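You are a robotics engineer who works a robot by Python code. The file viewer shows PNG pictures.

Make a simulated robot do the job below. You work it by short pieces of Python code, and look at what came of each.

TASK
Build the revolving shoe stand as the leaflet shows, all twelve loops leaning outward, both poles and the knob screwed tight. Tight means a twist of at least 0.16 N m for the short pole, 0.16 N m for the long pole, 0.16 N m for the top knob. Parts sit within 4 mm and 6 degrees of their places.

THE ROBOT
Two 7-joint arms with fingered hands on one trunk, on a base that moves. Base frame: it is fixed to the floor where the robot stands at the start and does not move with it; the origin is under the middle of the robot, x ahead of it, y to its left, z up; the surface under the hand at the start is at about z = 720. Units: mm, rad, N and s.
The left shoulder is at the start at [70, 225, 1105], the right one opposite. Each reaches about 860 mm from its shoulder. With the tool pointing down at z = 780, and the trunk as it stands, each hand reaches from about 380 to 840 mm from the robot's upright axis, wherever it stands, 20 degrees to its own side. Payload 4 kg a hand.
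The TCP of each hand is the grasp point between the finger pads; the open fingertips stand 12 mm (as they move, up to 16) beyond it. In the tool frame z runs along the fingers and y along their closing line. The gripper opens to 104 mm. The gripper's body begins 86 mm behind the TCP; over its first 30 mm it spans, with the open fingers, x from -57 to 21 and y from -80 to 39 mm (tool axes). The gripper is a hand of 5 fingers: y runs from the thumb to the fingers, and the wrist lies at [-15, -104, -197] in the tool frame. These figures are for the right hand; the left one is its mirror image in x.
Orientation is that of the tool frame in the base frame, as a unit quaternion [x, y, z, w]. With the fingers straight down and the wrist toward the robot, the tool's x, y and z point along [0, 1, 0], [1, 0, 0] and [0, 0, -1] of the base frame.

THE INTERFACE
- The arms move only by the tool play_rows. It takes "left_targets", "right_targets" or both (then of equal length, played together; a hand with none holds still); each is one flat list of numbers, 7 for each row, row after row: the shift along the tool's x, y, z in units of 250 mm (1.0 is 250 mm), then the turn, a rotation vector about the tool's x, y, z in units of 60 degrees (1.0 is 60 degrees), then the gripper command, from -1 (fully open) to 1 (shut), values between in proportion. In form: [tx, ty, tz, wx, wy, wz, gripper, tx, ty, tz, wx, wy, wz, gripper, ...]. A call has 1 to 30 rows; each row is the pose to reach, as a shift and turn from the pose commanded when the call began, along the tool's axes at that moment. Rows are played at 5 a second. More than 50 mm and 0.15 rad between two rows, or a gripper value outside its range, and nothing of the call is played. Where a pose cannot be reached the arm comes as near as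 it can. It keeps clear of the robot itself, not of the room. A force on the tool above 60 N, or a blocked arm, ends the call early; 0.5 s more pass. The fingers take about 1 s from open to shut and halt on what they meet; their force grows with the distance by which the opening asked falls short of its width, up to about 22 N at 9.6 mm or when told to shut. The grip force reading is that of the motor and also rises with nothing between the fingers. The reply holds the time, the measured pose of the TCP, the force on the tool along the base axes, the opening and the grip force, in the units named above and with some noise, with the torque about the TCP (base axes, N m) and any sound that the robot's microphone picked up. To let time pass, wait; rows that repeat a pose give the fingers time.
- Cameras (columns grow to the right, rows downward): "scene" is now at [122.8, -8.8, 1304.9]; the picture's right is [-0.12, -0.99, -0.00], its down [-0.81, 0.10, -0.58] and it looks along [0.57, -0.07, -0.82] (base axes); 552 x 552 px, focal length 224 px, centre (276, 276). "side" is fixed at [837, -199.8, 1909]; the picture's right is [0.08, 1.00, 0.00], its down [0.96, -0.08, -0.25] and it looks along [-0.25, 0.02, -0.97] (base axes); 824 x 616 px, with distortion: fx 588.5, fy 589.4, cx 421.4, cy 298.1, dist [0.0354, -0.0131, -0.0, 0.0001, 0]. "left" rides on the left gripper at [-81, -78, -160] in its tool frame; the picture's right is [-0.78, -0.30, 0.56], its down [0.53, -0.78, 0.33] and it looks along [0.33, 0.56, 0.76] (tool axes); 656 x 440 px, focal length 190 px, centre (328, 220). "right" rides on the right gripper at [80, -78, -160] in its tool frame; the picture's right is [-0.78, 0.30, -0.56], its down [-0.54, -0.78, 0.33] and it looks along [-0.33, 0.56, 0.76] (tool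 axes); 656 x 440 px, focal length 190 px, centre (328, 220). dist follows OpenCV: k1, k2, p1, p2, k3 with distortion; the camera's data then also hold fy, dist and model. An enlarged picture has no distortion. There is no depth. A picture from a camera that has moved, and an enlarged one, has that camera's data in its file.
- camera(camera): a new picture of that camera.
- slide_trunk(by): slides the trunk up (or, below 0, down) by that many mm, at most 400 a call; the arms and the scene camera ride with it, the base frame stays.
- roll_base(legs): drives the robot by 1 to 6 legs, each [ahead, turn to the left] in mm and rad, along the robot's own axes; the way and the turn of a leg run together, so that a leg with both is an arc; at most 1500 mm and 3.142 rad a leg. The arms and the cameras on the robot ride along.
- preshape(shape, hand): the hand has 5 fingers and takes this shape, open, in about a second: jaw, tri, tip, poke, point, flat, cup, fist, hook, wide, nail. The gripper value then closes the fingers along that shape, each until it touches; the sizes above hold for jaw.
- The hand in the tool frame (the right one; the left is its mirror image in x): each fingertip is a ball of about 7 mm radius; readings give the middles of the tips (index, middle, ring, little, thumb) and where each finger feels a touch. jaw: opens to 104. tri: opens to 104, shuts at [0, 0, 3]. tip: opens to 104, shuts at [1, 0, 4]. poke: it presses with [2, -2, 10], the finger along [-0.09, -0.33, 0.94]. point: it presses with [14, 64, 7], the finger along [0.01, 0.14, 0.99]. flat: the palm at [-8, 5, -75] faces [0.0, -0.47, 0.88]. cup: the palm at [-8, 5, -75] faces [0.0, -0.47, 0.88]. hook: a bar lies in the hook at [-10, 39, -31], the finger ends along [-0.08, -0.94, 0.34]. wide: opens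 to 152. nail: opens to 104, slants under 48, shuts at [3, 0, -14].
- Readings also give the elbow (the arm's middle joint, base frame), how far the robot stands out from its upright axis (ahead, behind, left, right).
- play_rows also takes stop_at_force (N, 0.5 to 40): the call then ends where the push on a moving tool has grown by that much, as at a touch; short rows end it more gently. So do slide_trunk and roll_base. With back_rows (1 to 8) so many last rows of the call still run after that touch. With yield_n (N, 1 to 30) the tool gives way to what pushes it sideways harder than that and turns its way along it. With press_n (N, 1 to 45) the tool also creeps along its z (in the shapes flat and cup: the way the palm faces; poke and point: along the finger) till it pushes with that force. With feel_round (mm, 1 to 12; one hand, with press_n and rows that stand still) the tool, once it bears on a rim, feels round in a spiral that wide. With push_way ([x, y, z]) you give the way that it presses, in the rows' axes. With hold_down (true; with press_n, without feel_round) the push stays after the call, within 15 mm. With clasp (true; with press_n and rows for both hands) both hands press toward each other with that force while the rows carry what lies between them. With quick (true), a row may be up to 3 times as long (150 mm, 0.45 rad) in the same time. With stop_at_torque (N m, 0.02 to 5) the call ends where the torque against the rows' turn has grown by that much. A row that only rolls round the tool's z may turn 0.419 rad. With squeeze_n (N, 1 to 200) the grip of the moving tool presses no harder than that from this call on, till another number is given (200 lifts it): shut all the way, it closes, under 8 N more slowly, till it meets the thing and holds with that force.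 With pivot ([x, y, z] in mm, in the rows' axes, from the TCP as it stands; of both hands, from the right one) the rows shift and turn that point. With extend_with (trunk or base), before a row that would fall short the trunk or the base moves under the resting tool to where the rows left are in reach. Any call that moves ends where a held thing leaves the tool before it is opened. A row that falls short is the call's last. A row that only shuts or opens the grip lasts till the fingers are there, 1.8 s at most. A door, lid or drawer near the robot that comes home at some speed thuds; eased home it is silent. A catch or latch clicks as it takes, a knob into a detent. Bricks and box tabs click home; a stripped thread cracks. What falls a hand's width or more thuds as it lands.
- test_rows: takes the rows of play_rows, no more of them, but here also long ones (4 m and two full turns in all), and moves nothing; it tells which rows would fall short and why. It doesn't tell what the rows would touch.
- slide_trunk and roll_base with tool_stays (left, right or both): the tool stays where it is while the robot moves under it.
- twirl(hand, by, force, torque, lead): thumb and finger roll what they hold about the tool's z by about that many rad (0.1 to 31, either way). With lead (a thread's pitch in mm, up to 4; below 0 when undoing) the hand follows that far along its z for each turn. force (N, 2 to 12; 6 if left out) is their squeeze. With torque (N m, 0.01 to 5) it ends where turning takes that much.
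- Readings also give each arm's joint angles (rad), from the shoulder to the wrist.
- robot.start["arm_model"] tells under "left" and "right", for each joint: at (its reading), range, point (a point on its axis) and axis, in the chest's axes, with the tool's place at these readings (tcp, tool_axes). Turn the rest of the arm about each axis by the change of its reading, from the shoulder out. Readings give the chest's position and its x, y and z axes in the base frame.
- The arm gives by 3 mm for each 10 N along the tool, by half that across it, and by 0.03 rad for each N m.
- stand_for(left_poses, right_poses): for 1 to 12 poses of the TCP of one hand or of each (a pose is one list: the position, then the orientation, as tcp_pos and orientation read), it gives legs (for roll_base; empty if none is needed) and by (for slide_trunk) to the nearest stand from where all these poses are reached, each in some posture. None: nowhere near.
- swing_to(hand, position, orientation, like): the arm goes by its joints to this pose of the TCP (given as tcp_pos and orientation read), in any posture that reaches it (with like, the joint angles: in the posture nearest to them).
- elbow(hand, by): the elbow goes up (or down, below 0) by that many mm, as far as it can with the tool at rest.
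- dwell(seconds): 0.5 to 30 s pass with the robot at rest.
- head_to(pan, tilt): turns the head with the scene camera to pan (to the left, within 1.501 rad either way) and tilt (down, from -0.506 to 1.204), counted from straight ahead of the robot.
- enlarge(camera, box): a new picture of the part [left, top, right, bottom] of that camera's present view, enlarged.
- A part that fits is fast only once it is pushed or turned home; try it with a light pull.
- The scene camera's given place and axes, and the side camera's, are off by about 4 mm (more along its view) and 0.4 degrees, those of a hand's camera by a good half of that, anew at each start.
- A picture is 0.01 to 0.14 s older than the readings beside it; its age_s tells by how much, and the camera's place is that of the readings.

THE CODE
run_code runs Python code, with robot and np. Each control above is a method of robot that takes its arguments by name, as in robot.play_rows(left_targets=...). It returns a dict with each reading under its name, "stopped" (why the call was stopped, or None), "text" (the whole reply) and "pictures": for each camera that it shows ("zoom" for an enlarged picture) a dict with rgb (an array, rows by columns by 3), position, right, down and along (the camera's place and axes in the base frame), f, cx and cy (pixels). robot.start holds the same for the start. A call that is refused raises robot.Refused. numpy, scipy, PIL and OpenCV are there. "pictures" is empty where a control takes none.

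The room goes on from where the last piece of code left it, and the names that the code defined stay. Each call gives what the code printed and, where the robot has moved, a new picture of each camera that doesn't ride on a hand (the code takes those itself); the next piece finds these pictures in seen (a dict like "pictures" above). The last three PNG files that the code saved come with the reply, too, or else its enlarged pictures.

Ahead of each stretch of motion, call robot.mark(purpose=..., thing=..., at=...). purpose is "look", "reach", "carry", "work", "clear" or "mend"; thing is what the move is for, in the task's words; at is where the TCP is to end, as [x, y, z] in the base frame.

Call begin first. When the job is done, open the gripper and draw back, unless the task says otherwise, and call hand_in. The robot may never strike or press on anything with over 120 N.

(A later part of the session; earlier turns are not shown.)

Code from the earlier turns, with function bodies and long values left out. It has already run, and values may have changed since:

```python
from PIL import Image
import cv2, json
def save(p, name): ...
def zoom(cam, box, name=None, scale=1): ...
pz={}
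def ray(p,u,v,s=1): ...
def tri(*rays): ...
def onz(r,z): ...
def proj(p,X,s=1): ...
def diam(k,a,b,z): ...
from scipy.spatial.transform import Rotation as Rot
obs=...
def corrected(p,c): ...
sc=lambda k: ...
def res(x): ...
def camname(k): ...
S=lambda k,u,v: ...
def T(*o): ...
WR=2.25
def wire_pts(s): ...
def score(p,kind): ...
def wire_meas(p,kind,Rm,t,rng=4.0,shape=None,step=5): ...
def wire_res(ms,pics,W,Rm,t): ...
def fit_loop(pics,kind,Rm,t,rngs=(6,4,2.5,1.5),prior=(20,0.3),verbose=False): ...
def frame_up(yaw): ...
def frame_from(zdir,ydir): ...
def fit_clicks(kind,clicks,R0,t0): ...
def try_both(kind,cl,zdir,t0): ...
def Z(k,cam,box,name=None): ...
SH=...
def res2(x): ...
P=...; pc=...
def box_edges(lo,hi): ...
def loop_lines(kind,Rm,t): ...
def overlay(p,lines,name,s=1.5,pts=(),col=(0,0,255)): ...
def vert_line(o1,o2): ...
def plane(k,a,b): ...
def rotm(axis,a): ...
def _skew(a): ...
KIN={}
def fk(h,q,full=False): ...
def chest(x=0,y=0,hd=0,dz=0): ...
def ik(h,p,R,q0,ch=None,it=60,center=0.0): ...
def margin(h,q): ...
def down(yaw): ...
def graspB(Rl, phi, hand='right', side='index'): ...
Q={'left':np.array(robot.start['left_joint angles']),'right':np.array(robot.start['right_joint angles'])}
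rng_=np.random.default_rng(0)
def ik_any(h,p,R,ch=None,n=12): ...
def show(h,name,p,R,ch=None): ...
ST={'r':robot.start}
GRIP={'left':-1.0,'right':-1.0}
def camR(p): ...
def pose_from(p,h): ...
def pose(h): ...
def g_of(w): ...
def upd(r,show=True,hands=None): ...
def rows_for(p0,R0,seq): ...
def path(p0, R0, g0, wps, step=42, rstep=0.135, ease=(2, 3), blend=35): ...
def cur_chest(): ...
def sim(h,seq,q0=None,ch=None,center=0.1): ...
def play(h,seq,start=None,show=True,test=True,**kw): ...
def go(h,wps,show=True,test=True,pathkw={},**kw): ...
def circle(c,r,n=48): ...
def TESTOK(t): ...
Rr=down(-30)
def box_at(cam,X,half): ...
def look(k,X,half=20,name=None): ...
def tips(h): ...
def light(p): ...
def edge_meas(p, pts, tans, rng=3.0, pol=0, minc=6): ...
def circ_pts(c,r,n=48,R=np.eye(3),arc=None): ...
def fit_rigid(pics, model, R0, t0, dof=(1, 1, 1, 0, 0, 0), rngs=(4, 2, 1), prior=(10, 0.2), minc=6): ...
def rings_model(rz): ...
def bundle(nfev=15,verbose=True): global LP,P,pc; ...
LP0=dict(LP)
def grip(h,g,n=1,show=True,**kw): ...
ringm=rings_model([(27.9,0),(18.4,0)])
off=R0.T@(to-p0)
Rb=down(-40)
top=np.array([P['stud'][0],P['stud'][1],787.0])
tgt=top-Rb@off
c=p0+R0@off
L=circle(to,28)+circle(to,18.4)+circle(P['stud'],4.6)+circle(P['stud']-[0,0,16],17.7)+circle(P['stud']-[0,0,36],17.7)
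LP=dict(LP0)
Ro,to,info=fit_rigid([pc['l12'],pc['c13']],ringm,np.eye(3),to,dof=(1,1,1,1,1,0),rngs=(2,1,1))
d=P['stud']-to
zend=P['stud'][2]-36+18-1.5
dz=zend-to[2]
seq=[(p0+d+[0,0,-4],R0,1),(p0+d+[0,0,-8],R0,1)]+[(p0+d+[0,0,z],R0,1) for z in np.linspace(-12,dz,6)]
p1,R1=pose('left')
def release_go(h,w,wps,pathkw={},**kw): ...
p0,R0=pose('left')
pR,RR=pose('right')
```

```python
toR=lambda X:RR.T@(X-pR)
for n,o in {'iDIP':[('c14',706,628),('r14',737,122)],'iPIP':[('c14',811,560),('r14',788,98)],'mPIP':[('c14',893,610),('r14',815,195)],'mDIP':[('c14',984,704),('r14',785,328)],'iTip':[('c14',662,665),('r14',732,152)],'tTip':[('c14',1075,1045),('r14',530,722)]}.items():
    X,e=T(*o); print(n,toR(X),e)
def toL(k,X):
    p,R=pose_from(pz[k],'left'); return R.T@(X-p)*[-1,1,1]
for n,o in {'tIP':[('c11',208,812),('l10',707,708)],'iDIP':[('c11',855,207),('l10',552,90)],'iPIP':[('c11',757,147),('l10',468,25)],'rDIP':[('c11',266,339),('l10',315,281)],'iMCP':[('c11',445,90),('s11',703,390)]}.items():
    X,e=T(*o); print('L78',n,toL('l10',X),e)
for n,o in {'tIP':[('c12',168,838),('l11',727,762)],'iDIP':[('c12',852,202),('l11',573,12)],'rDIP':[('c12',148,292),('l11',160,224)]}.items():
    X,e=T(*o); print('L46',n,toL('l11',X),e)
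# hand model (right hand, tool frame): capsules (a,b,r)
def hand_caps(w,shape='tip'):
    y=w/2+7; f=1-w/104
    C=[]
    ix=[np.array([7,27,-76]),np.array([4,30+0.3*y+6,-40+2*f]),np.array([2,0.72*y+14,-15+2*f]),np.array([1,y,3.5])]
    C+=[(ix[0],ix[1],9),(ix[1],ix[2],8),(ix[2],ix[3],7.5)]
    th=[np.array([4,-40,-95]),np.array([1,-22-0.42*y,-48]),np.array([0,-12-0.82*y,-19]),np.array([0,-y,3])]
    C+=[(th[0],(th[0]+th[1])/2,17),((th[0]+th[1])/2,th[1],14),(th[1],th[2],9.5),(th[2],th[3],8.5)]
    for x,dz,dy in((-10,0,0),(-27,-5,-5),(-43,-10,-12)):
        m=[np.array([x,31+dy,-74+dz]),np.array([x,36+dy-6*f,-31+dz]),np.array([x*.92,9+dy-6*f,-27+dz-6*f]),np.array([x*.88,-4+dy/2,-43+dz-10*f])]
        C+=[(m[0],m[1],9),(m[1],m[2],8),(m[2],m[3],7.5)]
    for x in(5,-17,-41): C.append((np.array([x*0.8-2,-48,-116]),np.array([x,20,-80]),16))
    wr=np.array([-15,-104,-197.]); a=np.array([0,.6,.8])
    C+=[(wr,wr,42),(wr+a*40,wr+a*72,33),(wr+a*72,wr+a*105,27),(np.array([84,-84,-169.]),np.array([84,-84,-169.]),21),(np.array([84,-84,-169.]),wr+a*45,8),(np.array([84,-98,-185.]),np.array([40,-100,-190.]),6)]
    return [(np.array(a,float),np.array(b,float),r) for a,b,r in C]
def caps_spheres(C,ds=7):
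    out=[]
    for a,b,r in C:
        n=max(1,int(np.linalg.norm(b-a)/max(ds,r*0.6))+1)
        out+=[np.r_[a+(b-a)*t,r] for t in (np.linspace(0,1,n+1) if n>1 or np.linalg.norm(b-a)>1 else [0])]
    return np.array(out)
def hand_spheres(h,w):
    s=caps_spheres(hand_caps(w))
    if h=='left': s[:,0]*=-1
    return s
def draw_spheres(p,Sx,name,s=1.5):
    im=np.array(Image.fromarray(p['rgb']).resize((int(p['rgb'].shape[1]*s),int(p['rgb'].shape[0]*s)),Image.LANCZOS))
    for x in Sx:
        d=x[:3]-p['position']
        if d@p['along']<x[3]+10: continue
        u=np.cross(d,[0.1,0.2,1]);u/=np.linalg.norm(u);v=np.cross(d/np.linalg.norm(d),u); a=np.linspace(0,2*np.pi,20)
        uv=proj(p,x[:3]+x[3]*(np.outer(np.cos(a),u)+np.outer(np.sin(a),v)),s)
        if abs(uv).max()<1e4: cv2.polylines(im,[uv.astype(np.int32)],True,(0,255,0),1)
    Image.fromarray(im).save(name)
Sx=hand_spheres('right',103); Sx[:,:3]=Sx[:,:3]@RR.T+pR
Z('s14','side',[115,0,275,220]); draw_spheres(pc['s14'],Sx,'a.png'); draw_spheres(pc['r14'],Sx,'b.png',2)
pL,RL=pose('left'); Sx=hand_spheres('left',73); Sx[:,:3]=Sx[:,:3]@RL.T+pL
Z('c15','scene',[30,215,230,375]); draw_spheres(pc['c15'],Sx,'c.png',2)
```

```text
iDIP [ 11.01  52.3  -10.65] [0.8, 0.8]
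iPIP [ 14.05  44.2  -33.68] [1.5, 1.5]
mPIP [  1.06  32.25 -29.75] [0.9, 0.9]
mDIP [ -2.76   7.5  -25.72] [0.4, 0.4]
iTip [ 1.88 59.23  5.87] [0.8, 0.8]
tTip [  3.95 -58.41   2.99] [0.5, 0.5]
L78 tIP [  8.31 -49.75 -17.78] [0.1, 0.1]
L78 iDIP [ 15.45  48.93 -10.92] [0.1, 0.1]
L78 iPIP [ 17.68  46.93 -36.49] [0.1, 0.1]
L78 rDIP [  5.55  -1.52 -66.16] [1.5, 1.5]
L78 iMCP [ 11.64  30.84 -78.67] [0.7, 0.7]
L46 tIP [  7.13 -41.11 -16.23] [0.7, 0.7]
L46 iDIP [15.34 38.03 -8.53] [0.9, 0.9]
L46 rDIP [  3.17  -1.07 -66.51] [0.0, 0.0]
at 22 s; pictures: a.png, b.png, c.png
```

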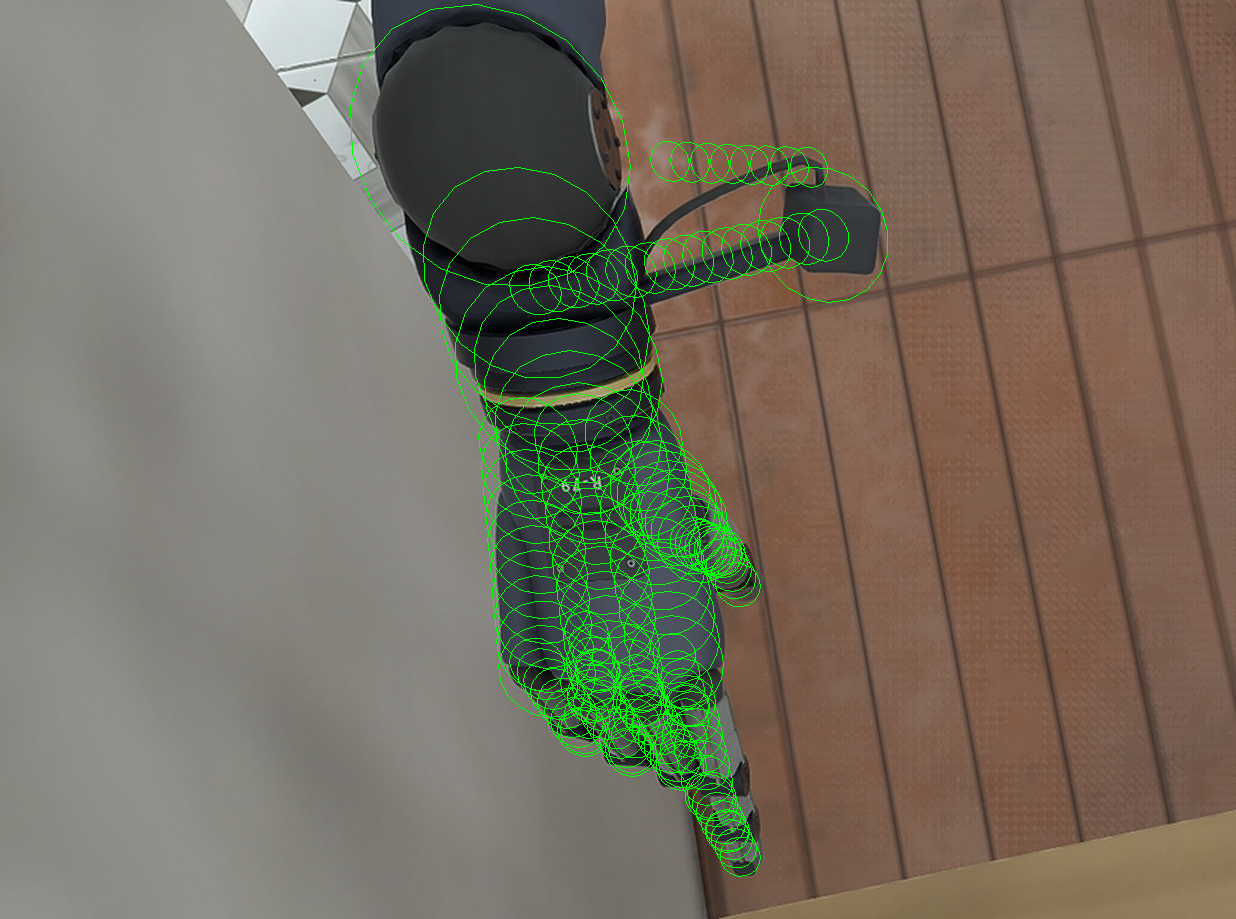

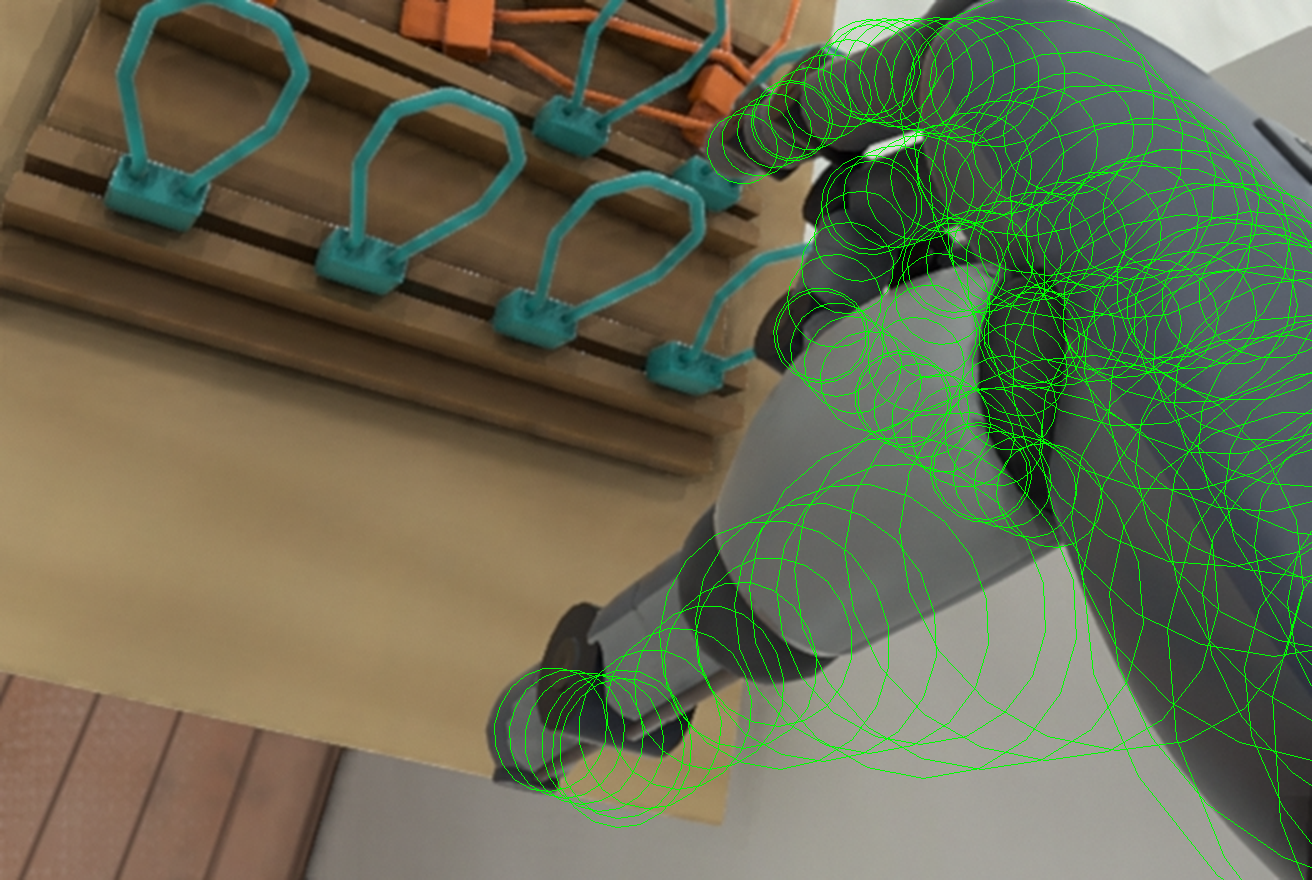

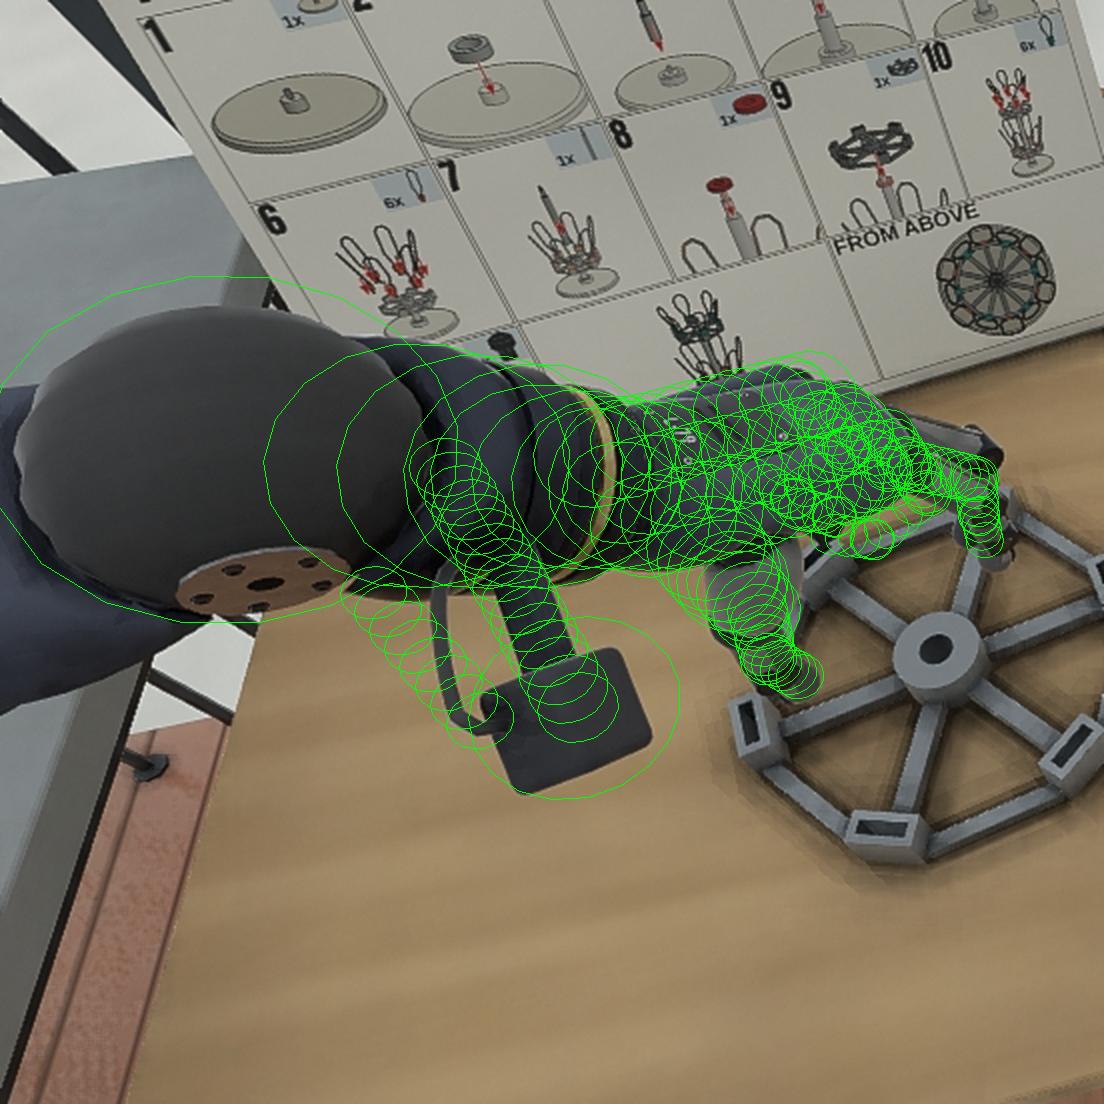

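```python
def hand_caps(w,shape='tip'):
    y=w/2+7; f=1-w/104; C=[]
    ix=[np.array([10,30,-79]),np.array([6,min(46,34+0.33*y),-35]),np.array([3,min(52.5,0.6*y+21),-9.5]),np.array([1,y,4])]
    C+=[(ix[0],ix[1],9),(ix[1],ix[2],8),(ix[2],ix[3],7.5)]
    th=[np.array([8,-27,-86]),np.array([3,-(0.3*y+27),-46]),np.array([0,-(0.62*y+20),-17]),np.array([0,-y,3])]
    C+=[(th[0],(th[0]+th[1])/2,16),((th[0]+th[1])/2,th[1],13),(th[1],th[2],9),(th[2],th[3],8)]
    for x,dz,dy in((-8,0,0),(-25,-4,-3),(-41,-10,-10)):
        m=[np.array([x,32+dy,-76+dz]),np.array([x,33+dy-6*f,-30+dz]),np.array([x,8+dy-4*f,-26+dz-8*f]),np.array([x*.95,-3+dy/2,-43+dz-12*f])]
        C+=[(m[0],m[1],9),(m[1],m[2],8),(m[2],m[3],7.5)]
    for x in(7,-17,-41): C.append((np.array([x*0.8-2,-48,-116]),np.array([x,20,-81]),15))
    wr=np.array([-15,-104,-197.]); a=np.array([0,.6,.8])
    C+=[(wr,wr,39),(wr+a*40,wr+a*72,32),(wr+a*72,wr+a*105,26),(np.array([84,-84,-169.]),np.array([84,-84,-169.]),21),(np.array([84,-84,-169.]),wr+a*50,8),(np.array([84,-98,-185.]),np.array([40,-95,-182.]),6)]
    return [(np.array(a,float),np.array(b,float),r) for a,b,r in C]
from functools import lru_cache
@lru_cache(None)
def _hs(h,w):
    s=caps_spheres(hand_caps(w))
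    if h=='left': s[:,0]*=-1
    return s
def hand_spheres(h,w): return _hs(h,int(round(w))).copy()
def sd_cap(X,a,b,r):
    d=b-a; t=np.clip((X-a)@d/max(d@d,1e-9),0,1); return np.linalg.norm(X-a-t[:,None]*d,axis=1)-r
def sd_box(X,c,R,hs):
    q=np.abs((X-c)@R)-hs; return np.linalg.norm(np.maximum(q,0),axis=1)+np.minimum(q.max(1),0)
def sd_cyl(X,c,r,z0,z1):
    a=np.linalg.norm(X[:,:2]-c[:2],axis=1)-r; b=np.maximum(z0-X[:,2],X[:,2]-z1); return np.hypot(np.maximum(a,0),np.maximum(b,0))+np.minimum(np.maximum(a,b),0)
def loop_prims(kind,Rm,t,block=True):
    W=wire_pts(SH[kind])@Rm.T+t; L=[('cap',W[i],W[i+1],WR) for i in range(9)]
    if block: L+=[('box',t+Rm@[0,0,11],Rm,np.array([15,7,11.])),('box',t+Rm@[0,0,-11],Rm,np.array([10.5,3.2,11.]))]
    return L
def wheel_prims(c,az):  # c: centre at socket top level
    L=[('cyl',c,21,c[2]-26,c[2]-1)]
    for i in range(6):
        Rm=frame_up(np.radians(az+60*i)); L.append(('box',c+Rm@[0,90,-13],Rm,np.array([15.4,7.7,13]))); L.append(('box',c+Rm@[0,50,-17],Rm,np.array([5,35,4.])))
        R2=frame_up(np.radians(az+60*i+30)); L.append(('box',c+R2@[0,86,-20],R2,np.array([32,4,3.])))
    return L
def sd(X,prims):
    out=np.full(len(X),1e9)
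    for p in prims: out=np.minimum(out,{'cap':sd_cap,'box':sd_box,'cyl':sd_cyl}[p[0]](X,*p[1:]))
    return out
ZT=720.0
Rrack=frame_up(np.radians(13.1)); Rtab=frame_up(np.radians(8.2))
def env_static():
    E={}
    E['table']=[('box',np.array([575,-85,ZT-15]),Rtab,np.array([616,322,15.]))]
    E['wall']=[('box',np.array([0,-848,1000])+Rtab@[200,0,0],Rtab,np.array([200,710,1500.]))]
    E['rail']=[('cap',np.array([886,275,1009.]),np.array([1013,-607,1010.]),23),('box',np.array([950,-166,500]),Rtab,np.array([700,8,500.])),('cap',np.array([1010,-610,0.]),np.array([1010,-610,2200.]),22)]
    c=(LP0['T1'][2]+LP0['T4'][2])/2; zt=c[2]; c=c+Rrack@[0,101.5,0]
    E['rack']=[('box',np.array([c[0],c[1],ZT+7.5]),Rrack,np.array([160,130,7.5]))]+[('box',np.array([c[0],c[1],zt-13])+Rrack@[0,101.5*i,0],Rrack,np.array([160,15,13.])) for i in(-1,0,1)]
    b=(P['bc1']+P['bc3'])/2; E['board']=[('box',np.array([b[0],b[1],(ZT+P['bc1'][2])/2]),frame_up(np.radians(6.4)),np.array([109,64,11.]))]
    n=np.cross(np.array([536,450,724.])-[652,53,724],np.array([795,94,985.])-[652,53,724]); ex=np.array([-116,397,0.]);ex/=np.linalg.norm(ex);n/=np.linalg.norm(n)
    E['leaflet']=[('box',np.array([665,272,854.]),np.stack([ex,np.cross(n,ex),n],1),np.array([210,152,4.]))]
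    return E
ENV=env_static()
def pole_prims(top,L): return [('cyl',top,5,top[2]-16,top[2]),('cyl',top,7.8,top[2]-51,top[2]-16),('cyl',top,12.5,top[2]-L,top[2]-51)]
ENV['short']=pole_prims(P['shorttop'],111); ENV['long']=pole_prims(P['longtop'],289)
ENV['knob']=[('cyl',P['knobtop'],20,P['knobtop'][2]-25,P['knobtop'][2]),('cyl',P['knobtop'],11,742,P['knobtop'][2]-25)]
ENV['pegs']=[('cyl',P['peg1'],4.5,742,P['peg1'][2]),('cyl',P['peg2'],4.5,742,P['peg2'][2])]
ENV['wheelA']=wheel_prims(P['Ahub']+[0,0,1.2],-13); ENV['wheelB']=wheel_prims(P['Bhub']+[0,0,1.2],-11)
ENV['base']=[('cyl',P['stud'],130,ZT,738.4),('cyl',P['stud'],28,738,758.4)]
for n in LP: ENV[n]=loop_prims(*LP[n])
def clear(Sx,env,skip=()):
    d={n:float((sd(Sx[:,:3],pr)-Sx[:,3]).min()) for n,pr in env.items() if n not in skip}
    return sorted(((round(v,1),n) for n,v in d.items()))
def place(Sx,p,R): S2=Sx.copy(); S2[:,:3]=Sx[:,:3]@R.T+p; return S2
def tcpB(Rl,t,Rg,hz=12,hy=0): return t+Rl@[0,hy,hz]-Rg@[0.5,0,3.5]
for n in ['O1','O2','O3','T1','T2','T5']:
    k,Rl,t=LP[n]
    for phi in (5,10,15,20,30):
        Rg=graspB(Rl,phi); p=tcpB(Rl,t,Rg); So=place(hand_spheres('right',44),p,Rg); Sc=place(hand_spheres('right',26),p,Rg)
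        print(n,phi,'own wire',clear(Sc,{'w':loop_prims(k,Rl,t,False)})[0][0],clear(So,ENV,[n])[:4])
```

```text
O1 5 own wire 0.6 [(4.6, 'rack'), (12.8, 'T1'), (31.7, 'T2'), (46.4, 'table')]
O1 10 own wire 4.4 [(4.7, 'rack'), (5.6, 'T1'), (28.1, 'T2'), (46.4, 'table')]
O1 15 own wire 4.4 [(-1.3, 'T1'), (4.7, 'rack'), (25.5, 'T2'), (46.5, 'table')]
O1 20 own wire 4.4 [(-7.6, 'T1'), (4.8, 'rack'), (23.4, 'T2'), (46.5, 'table')]
O1 30 own wire 4.5 [(-15.5, 'T1'), (4.8, 'rack'), (20.9, 'T2'), (46.5, 'table')]
O2 5 own wire 0.6 [(-11.2, 'O1'), (4.7, 'rack'), (8.4, 'O3'), (14.7, 'L1')]
O2 10 own wire 4.4 [(-23.7, 'O1'), (4.7, 'rack'), (9.8, 'O3'), (14.7, 'L1')]
O2 15 own wire 4.4 [(-27.5, 'O1'), (4.8, 'rack'), (11.5, 'O3'), (14.6, 'L1')]
O2 20 own wire 4.4 [(-28.6, 'O1'), (4.8, 'rack'), (13.6, 'O3'), (14.5, 'L1')]
O2 30 own wire 4.5 [(-19.1, 'O1'), (4.9, 'rack'), (14.3, 'L1'), (18.1, 'O3')]
O3 5 own wire 0.6 [(4.7, 'rack'), (8.8, 'O2'), (12.7, 'T5'), (16.0, 'L2')]
O3 10 own wire 4.4 [(4.8, 'rack'), (5.8, 'T5'), (6.8, 'O2'), (16.1, 'L2')]
O3 15 own wire 4.4 [(-1.3, 'T5'), (4.8, 'rack'), (12.2, 'O2'), (16.1, 'L2')]
O3 20 own wire 4.4 [(-7.2, 'T5'), (4.9, 'rack'), (16.2, 'L2'), (17.9, 'O1')]
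O3 30 own wire 4.5 [(-14.7, 'T5'), (4.9, 'rack'), (16.3, 'L2'), (19.1, 'O2')]
T1 5 own wire -1.6 [(4.0, 'rack'), (7.9, 'T2'), (45.7, 'table'), (81.9, 'O1')]
T1 10 own wire 3.8 [(4.0, 'rack'), (9.0, 'T2'), (45.8, 'table'), (83.6, 'T3')]
T1 15 own wire 4.4 [(4.1, 'rack'), (10.7, 'T2'), (45.8, 'table'), (84.1, 'T3')]
T1 20 own wire 4.4 [(4.1, 'rack'), (12.6, 'T2'), (45.9, 'table'), (84.6, 'base')]
T1 30 own wire 4.5 [(4.1, 'rack'), (17.1, 'T2'), (45.9, 'table'), (84.6, 'base')]
T2 5 own wire -1.6 [(4.0, 'rack'), (7.8, 'T3'), (10.0, 'T1'), (45.8, 'table')]
T2 10 own wire 3.8 [(4.1, 'rack'), (9.0, 'T3'), (12.3, 'T1'), (45.8, 'table')]
T2 15 own wire 4.4 [(4.1, 'rack'), (10.6, 'T3'), (15.1, 'T1'), (45.9, 'table')]
T2 20 own wire 4.4 [(4.2, 'rack'), (12.6, 'T3'), (18.0, 'T1'), (45.9, 'table')]
T2 30 own wire 4.5 [(4.2, 'rack'), (17.1, 'T3'), (19.2, 'T1'), (45.9, 'table')]
T5 5 own wire -1.6 [(3.9, 'rack'), (8.0, 'T6'), (11.1, 'T3'), (21.0, 'L2')]
T5 10 own wire 3.8 [(3.8, 'T3'), (3.9, 'rack'), (9.2, 'T6'), (12.6, 'T2')]
T5 15 own wire 4.4 [(-3.0, 'T3'), (4.0, 'rack'), (4.9, 'T2'), (10.8, 'T6')]
T5 20 own wire 4.4 [(-9.5, 'T3'), (-4.3, 'T2'), (4.0, 'rack'), (12.8, 'T6')]
T5 30 own wire 4.5 [(-15.6, 'T2'), (-14.2, 'T3'), (4.0, 'rack'), (17.3, 'T6')]
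at 22 s; pictures: none, as the robot has not moved
```

```python
C0=np.array([P['stud'][0],P['stud'][1],0]); ZW1=758.4+60+8+26; ZW2=758.4+95+238+8+26
def slot_pose(zw,az): Rl=frame_up(np.radians(az)); return Rl,C0+[0,0,zw]+90*Rl[:,1]
for kind,zw in(('o',ZW1),('t',ZW2)):
  for side in('index','little'):
    for phi in ((5,8,12,20,30,40,50,55,60,70) if kind=='o' else (8,12,20)):
        Rl,t=slot_pose(zw,0); Rg=graspB(Rl,phi,'right',side); p=tcpB(Rl,t,Rg); Sx=place(hand_spheres('right',40),p,Rg)
        E={f'{a}':loop_prims(kind,*slot_pose(zw,a)) for a in(60,120,180,240,300)}; E['wheel']=wheel_prims(C0+[0,0,zw],0); E['stud']=[('cyl',C0,5,zw,zw+17)]
        c=dict((n,v) for v,n in clear(Sx,E)); print(kind,side,phi,'own',clear(place(hand_spheres('right',26),p,Rg),{'w':loop_prims(kind,Rl,t,False)})[0][0],[c[n] for n in E])
for n,skip in(('L1',['O1']),('L2',['O1','O2','O3','L1']),('L3',['O1','O2','O3','L1','L2'])):
    k,Rl,t=LP[n]
    for h,side in(('right','index'),('right','little'),('left','index'),('left','little')):
        print(n,h,side,'y heading',round(np.degrees(np.arctan2(*graspB(Rl,60,h,side)[[1,0],1]))))
        for phi in (45,55,65,75,90,105):
            Rg=graspB(Rl,phi,h,side); p=tcpB(Rl,t,Rg,hy=-1); print('    ',phi,clear(place(hand_spheres(h,44),p,Rg),ENV,[n,'short']+skip)[:3])
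```

```text
o index 5 own 0.6 [6.3, 79.5, 122.3, 90.4, 31.3, 8.9, 45.3]
o index 8 own 3.8 [7.1, 69.8, 119.8, 88.2, 30.1, 8.9, 42.2]
o index 12 own 4.4 [9.7, 56.8, 115.9, 85.5, 28.7, 8.9, 38.0]
o index 20 own 4.4 [21.0, 30.9, 103.8, 77.9, 26.2, 8.9, 30.1]
o index 30 own 4.5 [24.1, -0.5, 89.0, 68.2, 23.8, 8.8, 21.8]
o index 40 own 4.6 [25.0, -19.2, 70.8, 58.2, 22.1, 8.7, 15.1]
o index 50 own 4.7 [23.5, -28.9, 50.5, 51.2, 20.9, 4.8, 6.4]
o index 55 own 4.7 [22.2, -29.1, 41.8, 49.3, 19.1, 2.0, 0.1]
o index 60 own 4.8 [21.2, -23.3, 34.9, 48.7, 17.1, -1.5, -6.2]
o index 70 own 4.8 [19.3, -29.1, 29.5, 48.9, 14.1, -12.1, -8.5]
o little 5 own -12.7 [25.9, 109.9, 116.0, 38.9, 2.8, 8.8, 81.0]
o little 8 own -11.5 [25.1, 108.0, 107.3, 32.1, 1.8, 8.8, 80.6]
o little 12 own -12.8 [24.2, 105.4, 96.0, 24.5, 3.0, 8.8, 77.7]
o little 20 own -8.2 [22.7, 100.0, 75.5, 16.2, 8.9, 8.7, 70.7]
o little 30 own -5.9 [21.3, 89.4, 54.8, -8.3, 21.2, 8.7, 59.9]
o little 40 own -0.1 [18.5, 79.6, 41.7, -14.6, 24.7, 8.7, 48.9]
o little 50 own 4.2 [15.0, 69.3, 38.1, -18.7, 22.6, 8.7, 35.2]
o little 55 own 4.2 [13.8, 64.3, 42.4, -21.3, 21.2, 8.7, 28.0]
o little 60 own 4.2 [12.9, 60.0, 48.2, -30.3, 20.0, 8.7, 20.7]
o little 70 own 4.2 [12.6, 53.8, 36.5, -22.4, 18.9, 8.7, 6.2]
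t index 8 own 1.6 [17.0, 79.4, 119.8, 88.2, 29.6, 8.9, 42.2]
t index 12 own 4.4 [18.2, 70.7, 115.2, 84.8, 28.2, 8.9, 38.0]
t index 20 own 4.4 [21.6, 52.2, 103.4, 76.8, 25.6, 8.9, 30.1]
t little 8 own -15.5 [24.5, 108.0, 109.6, 44.9, 21.9, 8.8, 80.6]
t little 12 own -15.9 [23.6, 105.4, 97.8, 33.9, 18.9, 8.8, 77.7]
t little 20 own -7.2 [22.1, 98.4, 75.6, 13.0, 16.9, 8.7, 70.7]
L1 right index y heading -79
     45 [(-0.6, 'rack'), (5.6, 'O2'), (41.1, 'table')]
     55 [(-0.6, 'rack'), (4.8, 'O2'), (41.1, 'table')]
     65 [(-0.6, 'rack'), (2.0, 'O2'), (41.2, 'table')]
     75 [(-1.7, 'O2'), (-0.5, 'rack'), (41.2, 'table')]
     90 [(-0.4, 'rack'), (3.1, 'O2'), (41.3, 'table')]
     105 [(-0.4, 'rack'), (8.0, 'O2'), (41.4, 'table')]
L1 right little y heading 101
     45 [(-0.4, 'long'), (-0.4, 'rack'), (-0.3, 'O2')]
     55 [(-6.4, 'O2'), (-0.3, 'rack'), (23.2, 'long')]
     65 [(-10.2, 'O2'), (-0.4, 'rack'), (10.5, 'O3')]
     75 [(-32.5, 'O2'), (-0.6, 'rack'), (4.5, 'O3')]
     90 [(-9.2, 'O2'), (-0.7, 'rack'), (30.2, 'O3')]
     105 [(-0.8, 'rack'), (9.7, 'O2'), (30.5, 'T2')]
L1 left index y heading 101
     45 [(-17.1, 'long'), (-1.6, 'rack'), (-0.5, 'O2')]
     55 [(-12.7, 'O2'), (-3.3, 'long'), (-1.5, 'rack')]
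     65 [(-32.0, 'O2'), (-1.3, 'rack'), (4.0, 'O3')]
     75 [(-9.3, 'O2'), (-1.1, 'rack'), (15.8, 'O3')]
     90 [(-0.7, 'rack'), (0.8, 'O2'), (33.8, 'O3')]
     105 [(-0.3, 'rack'), (9.7, 'O2'), (40.7, 'O3')]
L1 left little y heading -79
     45 [(0.0, 'rack'), (3.6, 'O2'), (41.8, 'table')]
     55 [(0.0, 'O2'), (-0.0, 'rack'), (41.7, 'table')]
     65 [(-1.1, 'O2'), (-0.0, 'rack'), (41.7, 'table')]
     75 [(-0.1, 'rack'), (1.8, 'O2'), (41.7, 'table')]
     90 [(-0.4, 'rack'), (5.6, 'O2'), (41.3, 'table')]
     105 [(-0.8, 'rack'), (10.5, 'O2'), (41.0, 'table')]
L2 right index y heading -160
     45 [(-11.2, 'rack'), (-3.1, 'T5'), (23.1, 'table')]
     55 [(-11.3, 'rack'), (-3.7, 'T5'), (23.0, 'table')]
     65 [(-11.4, 'rack'), (5.4, 'T5'), (23.0, 'table')]
     75 [(-11.4, 'rack'), (18.5, 'T5'), (22.9, 'table')]
     90 [(-11.6, 'rack'), (22.7, 'table'), (28.6, 'T5')]
     105 [(-11.7, 'rack'), (22.5, 'table'), (29.2, 'T5')]
L2 right little y heading 20
     45 [(-15.6, 'T5'), (-10.8, 'rack'), (13.8, 'T6')]
     55 [(-14.9, 'T5'), (-10.9, 'rack'), (22.6, 'table')]
     65 [(-11.4, 'T5'), (-11.0, 'rack'), (22.5, 'table')]
     75 [(-11.1, 'rack'), (-7.6, 'T5'), (19.7, 'T1')]
     90 [(-11.3, 'rack'), (4.7, 'T1'), (18.7, 'T2')]
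     105 [(-11.5, 'rack'), (1.7, 'T1'), (22.3, 'table')]
L2 left index y heading 20
     45 [(-16.2, 'T5'), (-10.8, 'rack'), (22.0, 'table')]
     55 [(-14.0, 'T5'), (-10.9, 'rack'), (22.2, 'table')]
     65 [(-11.0, 'rack'), (-0.1, 'T5'), (22.4, 'table')]
     75 [(-11.1, 'rack'), (14.0, 'T5'), (21.5, 'T2')]
     90 [(-11.3, 'rack'), (12.9, 'T1'), (20.5, 'T2')]
     105 [(-16.3, 'T1'), (-11.5, 'rack'), (23.5, 'table')]
L2 left little y heading -160
     45 [(-11.6, 'rack'), (-1.7, 'T5'), (23.1, 'table')]
     55 [(-11.7, 'rack'), (-4.1, 'T5'), (23.0, 'table')]
     65 [(-11.8, 'rack'), (-3.8, 'T5'), (23.0, 'table')]
     75 [(-11.8, 'rack'), (-2.9, 'T5'), (22.9, 'table')]
     90 [(-12.0, 'rack'), (10.3, 'T5'), (22.7, 'table')]
     105 [(-12.4, 'rack'), (22.5, 'table'), (22.9, 'T5')]
L3 right index y heading -88
     45 [(4.3, 'rack'), (26.5, 'T6'), (29.1, 'table')]
     55 [(5.3, 'rack'), (11.3, 'T6'), (29.1, 'table')]
     65 [(-2.6, 'T6'), (6.1, 'rack'), (27.6, 'T5')]
     75 [(-13.9, 'T6'), (6.2, 'rack'), (10.8, 'T5')]
     90 [(-17.8, 'T6'), (-10.0, 'T5'), (6.3, 'rack')]
     105 [(-12.2, 'T6'), (-3.1, 'T5'), (-1.4, 'rack')]
L3 right little y heading 92
     45 [(5.5, 'rack'), (29.5, 'table'), (39.5, 'wall')]
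     55 [(6.2, 'rack'), (17.9, 'wall'), (29.6, 'table')]
     65 [(-0.3, 'wall'), (6.7, 'rack'), (29.7, 'table')]
     75 [(1.6, 'wall'), (6.6, 'rack'), (13.8, 'T6')]
     90 [(-10.6, 'T6'), (6.4, 'rack'), (8.2, 'wall')]
     105 [(-15.2, 'T6'), (6.3, 'rack'), (15.1, 'wall')]
L3 left index y heading 92
     45 [(1.4, 'rack'), (21.5, 'wall'), (29.5, 'table')]
     55 [(1.1, 'wall'), (2.9, 'rack'), (15.2, 'T6')]
     65 [(-1.7, 'T6'), (1.1, 'wall'), (3.6, 'rack')]
     75 [(-14.6, 'T6'), (4.4, 'rack'), (5.3, 'wall')]
     90 [(-14.3, 'T6'), (4.6, 'rack'), (12.1, 'wall')]
     105 [(-13.0, 'T6'), (1.7, 'rack'), (19.0, 'wall')]
L3 left little y heading -88
     45 [(4.3, 'rack'), (29.9, 'table'), (52.3, 'T6')]
     55 [(5.3, 'rack'), (29.7, 'table'), (45.1, 'T6')]
     65 [(6.1, 'rack'), (29.4, 'table'), (30.0, 'T6')]
     75 [(6.2, 'rack'), (15.7, 'T6'), (29.1, 'table')]
     90 [(-6.9, 'T6'), (5.0, 'T5'), (6.3, 'rack')]
     105 [(-18.0, 'T6'), (-17.0, 'T3'), (-10.2, 'T5')]
at 22 s; pictures: none, as the robot has not moved
```

```python
P['washer2']=onz(S('s4',727,585),P['washer1'][2]); print(P['washer1'],P['washer2'],P['bc1'],P['longtop'],P['peg2'])
def tilt_y(R,deg): return R@rotm([0,1,0],np.radians(deg))
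def scan(name,c,w,skip,tilts=(0,),yaws=range(-150,151,15),n=2):
    for tl in tilts:
        row=[]
        for yaw in yaws:
            R=tilt_y(down(yaw),tl); p=np.array(c)-R@[0.5,0,3.5]; cl_=clear(place(hand_spheres('right',w),p,R),ENV,skip)[0]; row.append(f'{yaw}:{cl_[0]:.0f}{cl_[1][:4]}')
        print(name,'tilt',tl,' '.join(row))
scan('short',P['shorttop']-[0,0,26],34,['short'])
scan('washer1',P['washer1']-[0,0,1],52,['short','board'],tilts=(0,15,30,-15,-30))
OL=['O1','O2','O3','L1','L2','L3']
scan('long',P['longtop']-[0,0,26],34,['short','long']+OL)
scan('washer2',P['washer2']-[0,0,1],52,['short','long','board']+OL)
scan('knob',P['knobtop']-[0,0,13],54,['short','long','board','knob']+OL)
```

```text
[ 799.23 -449.47  751.75] [ 860.41 -449.05  751.75] [ 756.53 -371.48  741.89] [ 854.3  -395.26 1033.2 ] [ 802.9  -476.51  758.72]
short tilt 0 -150:-5long -135:7long -120:13long -105:20O2 -90:21O2 -75:22O2 -60:18O2 -45:12O2 -30:9long -15:0long 0:-4long 15:1long 30:4long 45:-0long 60:-10long 75:-13long 90:-8long 105:-7long 120:-10long 135:-16long 150:-27long
washer1 tilt 0 -150:-39long -135:-28long -120:-16long -105:-8long -90:-5pegs -75:-5pegs -60:1pegs -45:-17O2 -30:-28O2 -15:-21O2 0:-29O3 15:-22O3 30:-30O3 45:-12O3 60:-7O3 75:-2O3 90:-6pegs 105:-5pegs 120:1pegs 135:8pegs 150:9long
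washer1 tilt 15 -150:-17long -135:-17long -120:-15long -105:-16long -90:-5pegs -75:-17O2 -60:-16O2 -45:-29O2 -30:-28O3 -15:-14O3 0:-28O3 15:-17O3 30:-5O3 45:-8O3 60:-8O3 75:0pegs 90:-6pegs 105:-9long 120:-15long 135:-13long 150:-16long
washer1 tilt 30 -150:-23long -135:-18long -120:2long -105:1pegs -90:-17O2 -75:-20O2 -60:-30O2 -45:-28O3 -30:-10O2 -15:-31O3 0:-5O3 15:-6O3 30:-9knob 45:-9knob 60:-3knob 75:-0pegs 90:-6pegs 105:-12long 120:-24long 135:-22long 150:-20long
washer1 tilt -15 -150:-1long -135:-19long -120:-38long -105:-30long -90:-11long -75:-5pegs -60:1pegs -45:8pegs -30:-1O2 -15:-19O2 0:-28O2 15:-23O2 30:-28O3 45:-19O3 60:-32O3 75:-14O3 90:-6pegs 105:-5pegs 120:1pegs 135:8pegs 150:15pegs
washer1 tilt -30 -150:14rail -135:-3rail -120:-16rail -105:-25long -90:-37long -75:-21long -60:-9long -45:-3long -30:-1long -15:-2long 0:-16O2 15:-19O2 30:-29O2 45:-20O3 60:-24O3 75:-22O3 90:-22O3 105:-6pegs 120:0pegs 135:7pegs 150:14pegs
long tilt 0 -150:64rail -135:69rail -120:75rail -105:83rail -90:92rail -75:90rail -60:80rail -45:72rail -30:65rail -15:61rail 0:60rail 15:61rail 30:64rail 45:64rail 60:60rail 75:59rail 90:61rail 105:64rail 120:65rail 135:69rail 150:69rail
washer2 tilt 0 -150:-9rail -135:-17rail -120:-18rail -105:-10rail -90:-16knob -75:-14knob -60:-4knob -45:-9knob -30:-10knob -15:-5knob 0:-5knob 15:-4knob 30:-4knob 45:0knob 60:7knob 75:-3knob 90:-11knob 105:-13knob 120:-7knob 135:1knob 150:-9rail
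knob tilt 0 -150:-15rail -135:-20rail -120:-20rail -105:-13rail -90:2rail -75:24rail -60:42pegs -45:36pegs -30:32pegs -15:32pegs 0:36pegs 15:34pegs 30:31pegs 45:32pegs 60:37pegs 75:43pegs 90:49tabl 105:36rail 120:16rail 135:-2rail 150:-15rail
at 22 s; pictures: none, as the robot has not moved
```

```python
def arm_spheres(h,q,ch):
    cp,cR=ch; pts=fk(h,q,True)[2]@cR.T+cp; sh,el,wr=pts[1],pts[3],pts[5]
    return caps_spheres([(sh,el,55),(el,el+(wr-el)*0.35,52),(el+(wr-el)*0.35,el+(wr-el)*0.8,46),(el+(wr-el)*0.8,wr,36)])
def branch(h,p,R,ch,sign=-1,n=8):
    lim=KIN[h]['lim']; out=[]
    for i in range(n):
        q0=np.array([rng_.uniform(0,1.8),rng_.uniform(.3,1.8),rng_.uniform(-1.8,-.3),1.5,rng_.uniform(.3,2.2)*(-sign),sign*1.1,rng_.uniform(-1,2)*(-sign)])
        q,e=ik(h,p,R,q0,ch,it=60,center=0.3)
        if e<1 and q[5]*sign>0 and q[4]*sign<0.6: out.append(q)
    return sorted(out,key=lambda q:-margin(h,q).min())
def tcpV(c,R): return np.array(c)-R@[0.5,0,3.5]
K={}
R=down(-70); K['short']=(tcpV(P['shorttop']-[0,0,26],R),R)
R=tilt_y(down(-47),-15); K['w1']=(tcpV(P['washer1']-[0,0,1],R),R)
R=down(-30); K['long']=(tcpV(P['longtop']-[0,0,26],R),R)
R=down(60); K['w2']=(tcpV(P['washer2']-[0,0,1],R),R)
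R=down(-20); K['knob']=(tcpV(P['knobtop']-[0,0,13],R),R)
for n,phi in(('L1',50),('L3',45),('O3',9),('T1',12),('T4',12)):
    k,Rl,t=LP[n]; R=graspB(Rl,phi); K[n]=(tcpB(Rl,t,R),R)
for nm,z in(('lo',850),('hi',1140)):
    for yaw in(-70,0,70): K[f'{nm}{yaw}']=(C0+[0,0,z],down(yaw))
for nm,z in(('s1',ZW1),('s2',ZW2)):
    for az in(0,60,-45): Rl,t=slot_pose(z,az); R=graspB(Rl,10); K[f'{nm}_{az}']=(tcpB(Rl,t,R),R)
for x0,hd,dz in[(150,0,0),(130,10,0),(150,0,100),(100,0,0),(0,0,0)]:
    ch=chest(x0,0,np.radians(hd),dz); row=[]
    for n,(p,R) in K.items():
        s=branch('right',p,R,ch,n=4); row.append(f"{n}:{margin('right',s[0]).min():.2f}(j{margin('right',s[0]).argmin()+1})" if s else f'{n}:--')
    print(x0,hd,dz,' '.join(row))
```

```text
150 0 0 short:0.46(j6) w1:0.64(j6) long:0.63(j6) w2:-- knob:0.62(j4) L1:0.15(j6) L3:0.37(j6) O3:0.60(j6) T1:-- T4:0.57(j4) lo-70:-- lo0:-- lo70:-- hi-70:0.09(j6) hi0:0.11(j4) hi70:0.25(j4) s1_0:-- s1_60:-- s1_-45:-- s2_0:0.14(j6) s2_60:0.30(j4) s2_-45:--
130 10 0 short:0.37(j6) w1:0.62(j6) long:0.55(j6) w2:-- knob:0.72(j4) L1:0.13(j6) L3:0.43(j6) O3:0.68(j6) T1:-- T4:0.57(j2) lo-70:-- lo0:-- lo70:-- hi-70:0.02(j6) hi0:0.07(j4) hi70:0.21(j4) s1_0:-- s1_60:-- s1_-45:-- s2_0:0.08(j6) s2_60:0.23(j6) s2_-45:--
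150 0 100 short:0.47(j6) w1:0.76(j4) long:0.71(j6) w2:-- knob:-- L1:0.19(j6) L3:0.09(j4) O3:0.75(j6) T1:0.19(j4) T4:0.76(j4) lo-70:0.18(j7) lo0:-- lo70:0.07(j4) hi-70:0.15(j4) hi0:-- hi70:0.02(j4) s1_0:-- s1_60:0.02(j6) s1_-45:0.33(j6) s2_0:0.02(j7) s2_60:0.08(j4) s2_-45:0.02(j6)
100 0 0 short:0.45(j6) w1:0.63(j4) long:0.67(j6) w2:-- knob:-- L1:0.13(j6) L3:-- O3:0.56(j6) T1:0.07(j4) T4:0.69(j4) lo-70:-- lo0:-- lo70:0.08(j4) hi-70:0.11(j6) hi0:0.20(j4) hi70:0.37(j4) s1_0:-- s1_60:0.11(j4) s1_-45:-- s2_0:0.15(j6) s2_60:0.34(j6) s2_-45:--
0 0 0 short:-- w1:-- long:-- w2:-- knob:-- L1:-- L3:-- O3:0.73(j6) T1:0.35(j6) T4:0.87(j6) lo-70:0.17(j7) lo0:0.16(j4) lo70:0.43(j4) hi-70:0.15(j6) hi0:0.41(j6) hi70:0.56(j6) s1_0:0.05(j7) s1_60:0.34(j6) s1_-45:0.15(j7) s2_0:0.13(j6) s2_60:0.39(j6) s2_-45:--
at 22 s; pictures: none, as the robot has not moved
```

```python
def w_of(g): return (1-g)*52
def densify(p0,R0,g0,seq,k=2):
    out=[];prev=(p0,R0,g0)
    for s in seq:
        for t in np.arange(1,k+1)/k:
            out.append((prev[0]+(np.array(s[0])-prev[0])*t,prev[1]@Rot.from_rotvec(Rot.from_matrix(prev[1].T@s[1]).as_rotvec()*t).as_matrix(),prev[2]+(s[2]-prev[2])*t))
        prev=s
    return out
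def check(h,seq,start,skip=(),held=None,ch=None,q0=None,wmin=0,arm=True,n=5,g0=None):
    ch=ch or cur_chest(); D=densify(start[0],start[1],GRIP[h] if g0 is None else g0,seq); qs,es=sim(h,D,q0,ch); best={}
    for i,((p,R,g),q) in enumerate(zip(D,qs)):
        parts={'hand':place(hand_spheres(h,max(w_of(g),wmin)),p,R)}
        if held is not None: parts['held']=place(held,p,R)
        if arm: parts['arm']=arm_spheres(h,q,ch)
        for pn,Sx in parts.items():
            for v,nm in clear(Sx,ENV,skip):
                if v<best.get((pn,nm),(1e9,))[0]: best[(pn,nm)]=(v,i//2)
    mg=np.array([margin(h,q) for q in qs]); 
    print(len(seq),'rows; ik err',es.max().round(1),'min margin',mg.min().round(2),'j',mg.min(0).argmin()+1,'|',[f'{a}-{b}:{v}@{i}' for (a,b),(v,i) in sorted(best.items(),key=lambda x:x[1])[:n]])
    return qs[-1]
def plan(h,wps,**pk):
    p0,R0=pose(h); return path(p0,R0,GRIP[h],wps,**pk),(p0,R0)
def roll(d,turn=0.0,**kw):
    r=upd(robot.roll_base(legs=[[float(d),float(turn)]],**kw),False); print('rolled',r['stopped'],r['robot x, y, heading'],r['chest position']); return r
Rs=down(-60); ps=tcpV(P['shorttop']-[0,0,26],Rs)
p0,R0=pose('right'); p1=p0+[110,0,0]
wps=[([740,-405,1020],Rs,g_of(40)),(ps+[-8,0,90],Rs,None),(ps+[0,0,40],Rs,None)]
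seq=path(p1,R0,-1,wps); check('right',seq,(p1,R0),ch=chest(110,0,0,0));
roll(110)
seq,s0=plan('right',wps); check('right',seq,s0); r=play('right',seq,s0)
```

```text
15 rows; ik err 0.0 min margin 0.23 j 6 | ['hand-short:18.3@14', 'hand-long:21.2@14', 'hand-O2:25.5@12', 'hand-O3:38.1@12', 'hand-O1:92.2@6']
rolled None [107.1, 0.7, 0.001] [108.8, -0.9, 1104.7]
15 rows; ik err 0.0 min margin 0.23 j 6 | ['hand-short:18.3@14', 'hand-long:21.2@14', 'hand-O2:25.5@12', 'hand-O3:38.1@12', 'hand-O1:92.2@6']
TEST: right hand would fall short: row 14, 15 (row 14: joint 1, 2 at its end (1 is at the shoulder); short by 17.0 mm and 0.0 rad; another posture of the arm reaches the last pose; with extend_with the robot looks for a place from which the rows are in reach)
right fingertips at the last pose, as now bent (base frame): [[825.0, -450.0, 870.0], [786.0, -402.0, 919.0], [770.0, -407.0, 927.0], [760.0, -411.0, 933.0], [765.0, -348.0, 870.0]]
Traceback (most recent call last):
  File "code36", line 31, in <module>
    seq,s0=plan('right',wps); check('right',seq,s0); r=play('right',seq,s0)
                                                       ~~~~^^^^^^^^^^^^^^^^
  File "code23", line 63, in play
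    if 'short' in t and not TESTOK(t): print('TEST:',t); raise RuntimeError('rows fall short')
                                                         ^^^^^^^^^^^^^^^^^^^^^^^^^^^^^^^^^^^^^
RuntimeError: rows fall short
at 24 s; pictures: scene, side
```

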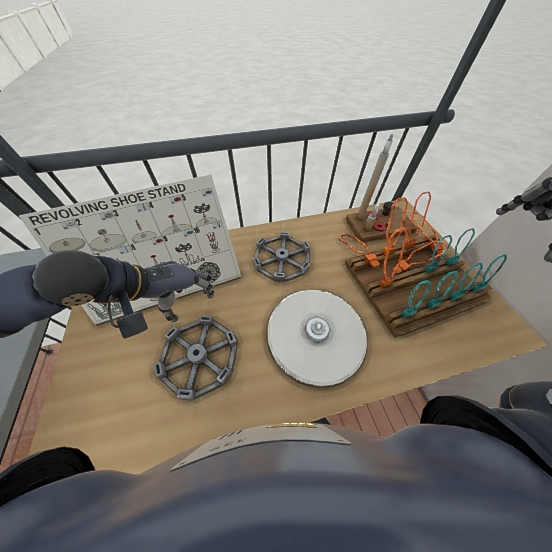

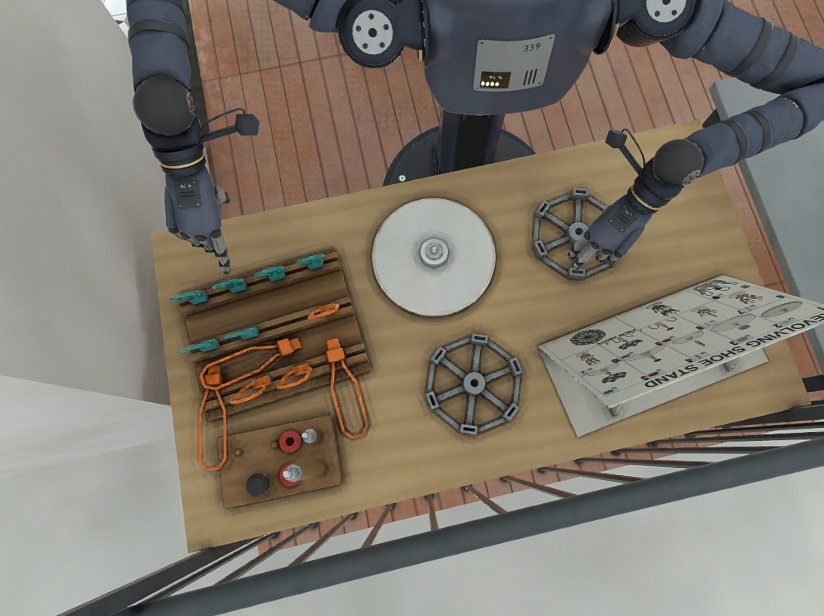

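```python
ch=cur_chest(); print(Q['right'],ST['r']['right_elbow'])
for cen in (0,0.1,0.5):
    qs,es=sim('right',densify(*s0,-1,seq),center=cen); print(cen,qs[5::6],es.max())
for q in branch('right',ps,Rs,ch,n=8)[:4]: print(q,margin('right',q).min(),ch[1]@fk('right',q,True)[2][3]+ch[0])
for i in (6,9,11,12,13): print(i,robot.test_rows(right_targets=rows_for(*s0,seq[:i]))['text'][:150])
print(robot.test_rows(right_targets=rows_for(*s0,seq[:13])))
```

```text
[ 0.78  2.19 -0.74  2.08  1.96 -0.83  0.07] [61.1, -503.1, 1239.7]
0 [[ 0.36  2.15 -0.38  2.06  1.68 -0.81  0.66]
 [-0.27  2.35  0.1   1.86  1.59 -0.88  1.3 ]
 [-0.71  2.55  0.43  1.45  1.67 -1.14  1.57]
 [-1.1   2.55  0.7   1.22  1.48 -1.17  1.65]
 [-1.13  2.55  0.63  1.17  1.49 -1.06  1.7 ]] 52.37904446430301
0.1 [[ 0.74  1.82 -0.49  2.06  1.47 -1.19  0.67]
 [ 1.26  1.21 -0.82  1.86  0.98 -1.76  1.04]
 [ 1.75  0.91 -1.52  1.45  1.01 -1.73  1.44]
 [ 1.65  0.76 -1.68  1.22  1.   -1.51  1.53]
 [ 1.52  0.72 -1.6   1.15  0.92 -1.45  1.54]] 0.003358384250542987
0.5 [[ 0.9   1.76 -0.6   2.06  1.44 -1.26  0.66]
 [ 1.7   1.29 -1.37  1.86  1.1  -1.62  1.12]
 [ 1.91  0.9  -1.76  1.45  1.12 -1.64  1.49]
 [ 1.63  0.76 -1.65  1.22  0.98 -1.52  1.53]
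 [ 1.49  0.72 -1.55  1.15  0.88 -1.47  1.52]] 0.006533599714695937
[ 1.31  0.7  -1.34  1.12  0.72 -1.47  1.49] 0.5334670552988634 [ 436.43 -422.94 1041.85]
[ 1.3   0.7  -1.32  1.12  0.71 -1.48  1.49] 0.5259644474329861 [ 436.1  -422.36 1038.73]
[ 1.29  0.69 -1.3   1.12  0.7  -1.49  1.48] 0.520467600399428 [ 435.85 -421.89 1036.41]
[ 1.26  0.69 -1.23  1.12  0.65 -1.5   1.46] 0.5025370403218499 [ 435.09 -420.02 1028.64]
6 every row is in reach
right fingertips at the last pose, as now bent (base frame): [[685.0, -470.0, 1020.0], [630.0, -441.0, 1069.0], [617.0, -452.0, 
9 every row is in reach
right fingertips at the last pose, as now bent (base frame): [[764.0, -455.0, 1014.0], [722.0, -409.0, 1063.0], [707.0, -415.0, 
11 every row is in reach
right fingertips at the last pose, as now bent (base frame): [[801.0, -451.0, 955.0], [761.0, -403.0, 1004.0], [745.0, -408.0, 1
12 every row is in reach
right fingertips at the last pose, as now bent (base frame): [[815.0, -450.0, 918.0], [775.0, -403.0, 967.0], [759.0, -407.0, 97
13 every row is in reach
right fingertips at the last pose, as now bent (base frame): [[821.0, -450.0, 892.0], [782.0, -402.0, 941.0], [766.0, -407.0, 94
{'stopped': None, 'text': 'every row is in reach\nright fingertips at the last pose, as now bent (base frame): [[821.0, -450.0, 892.0], [782.0, -402.0, 941.0], [766.0, -407.0, 949.0], [756.0, -411.0, 955.0], [762.0, -348.0, 892.0]]', 'every row is in reach': '', 'right fingertips at the last pose, as now bent (base frame)': [[821.0, -450.0, 892.0], [782.0, -402.0, 941.0], [766.0, -407.0, 949.0], [756.0, -411.0, 955.0], [762.0, -348.0, 892.0]], 'pictures': {}}
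at 24 s; pictures: scene, side
```

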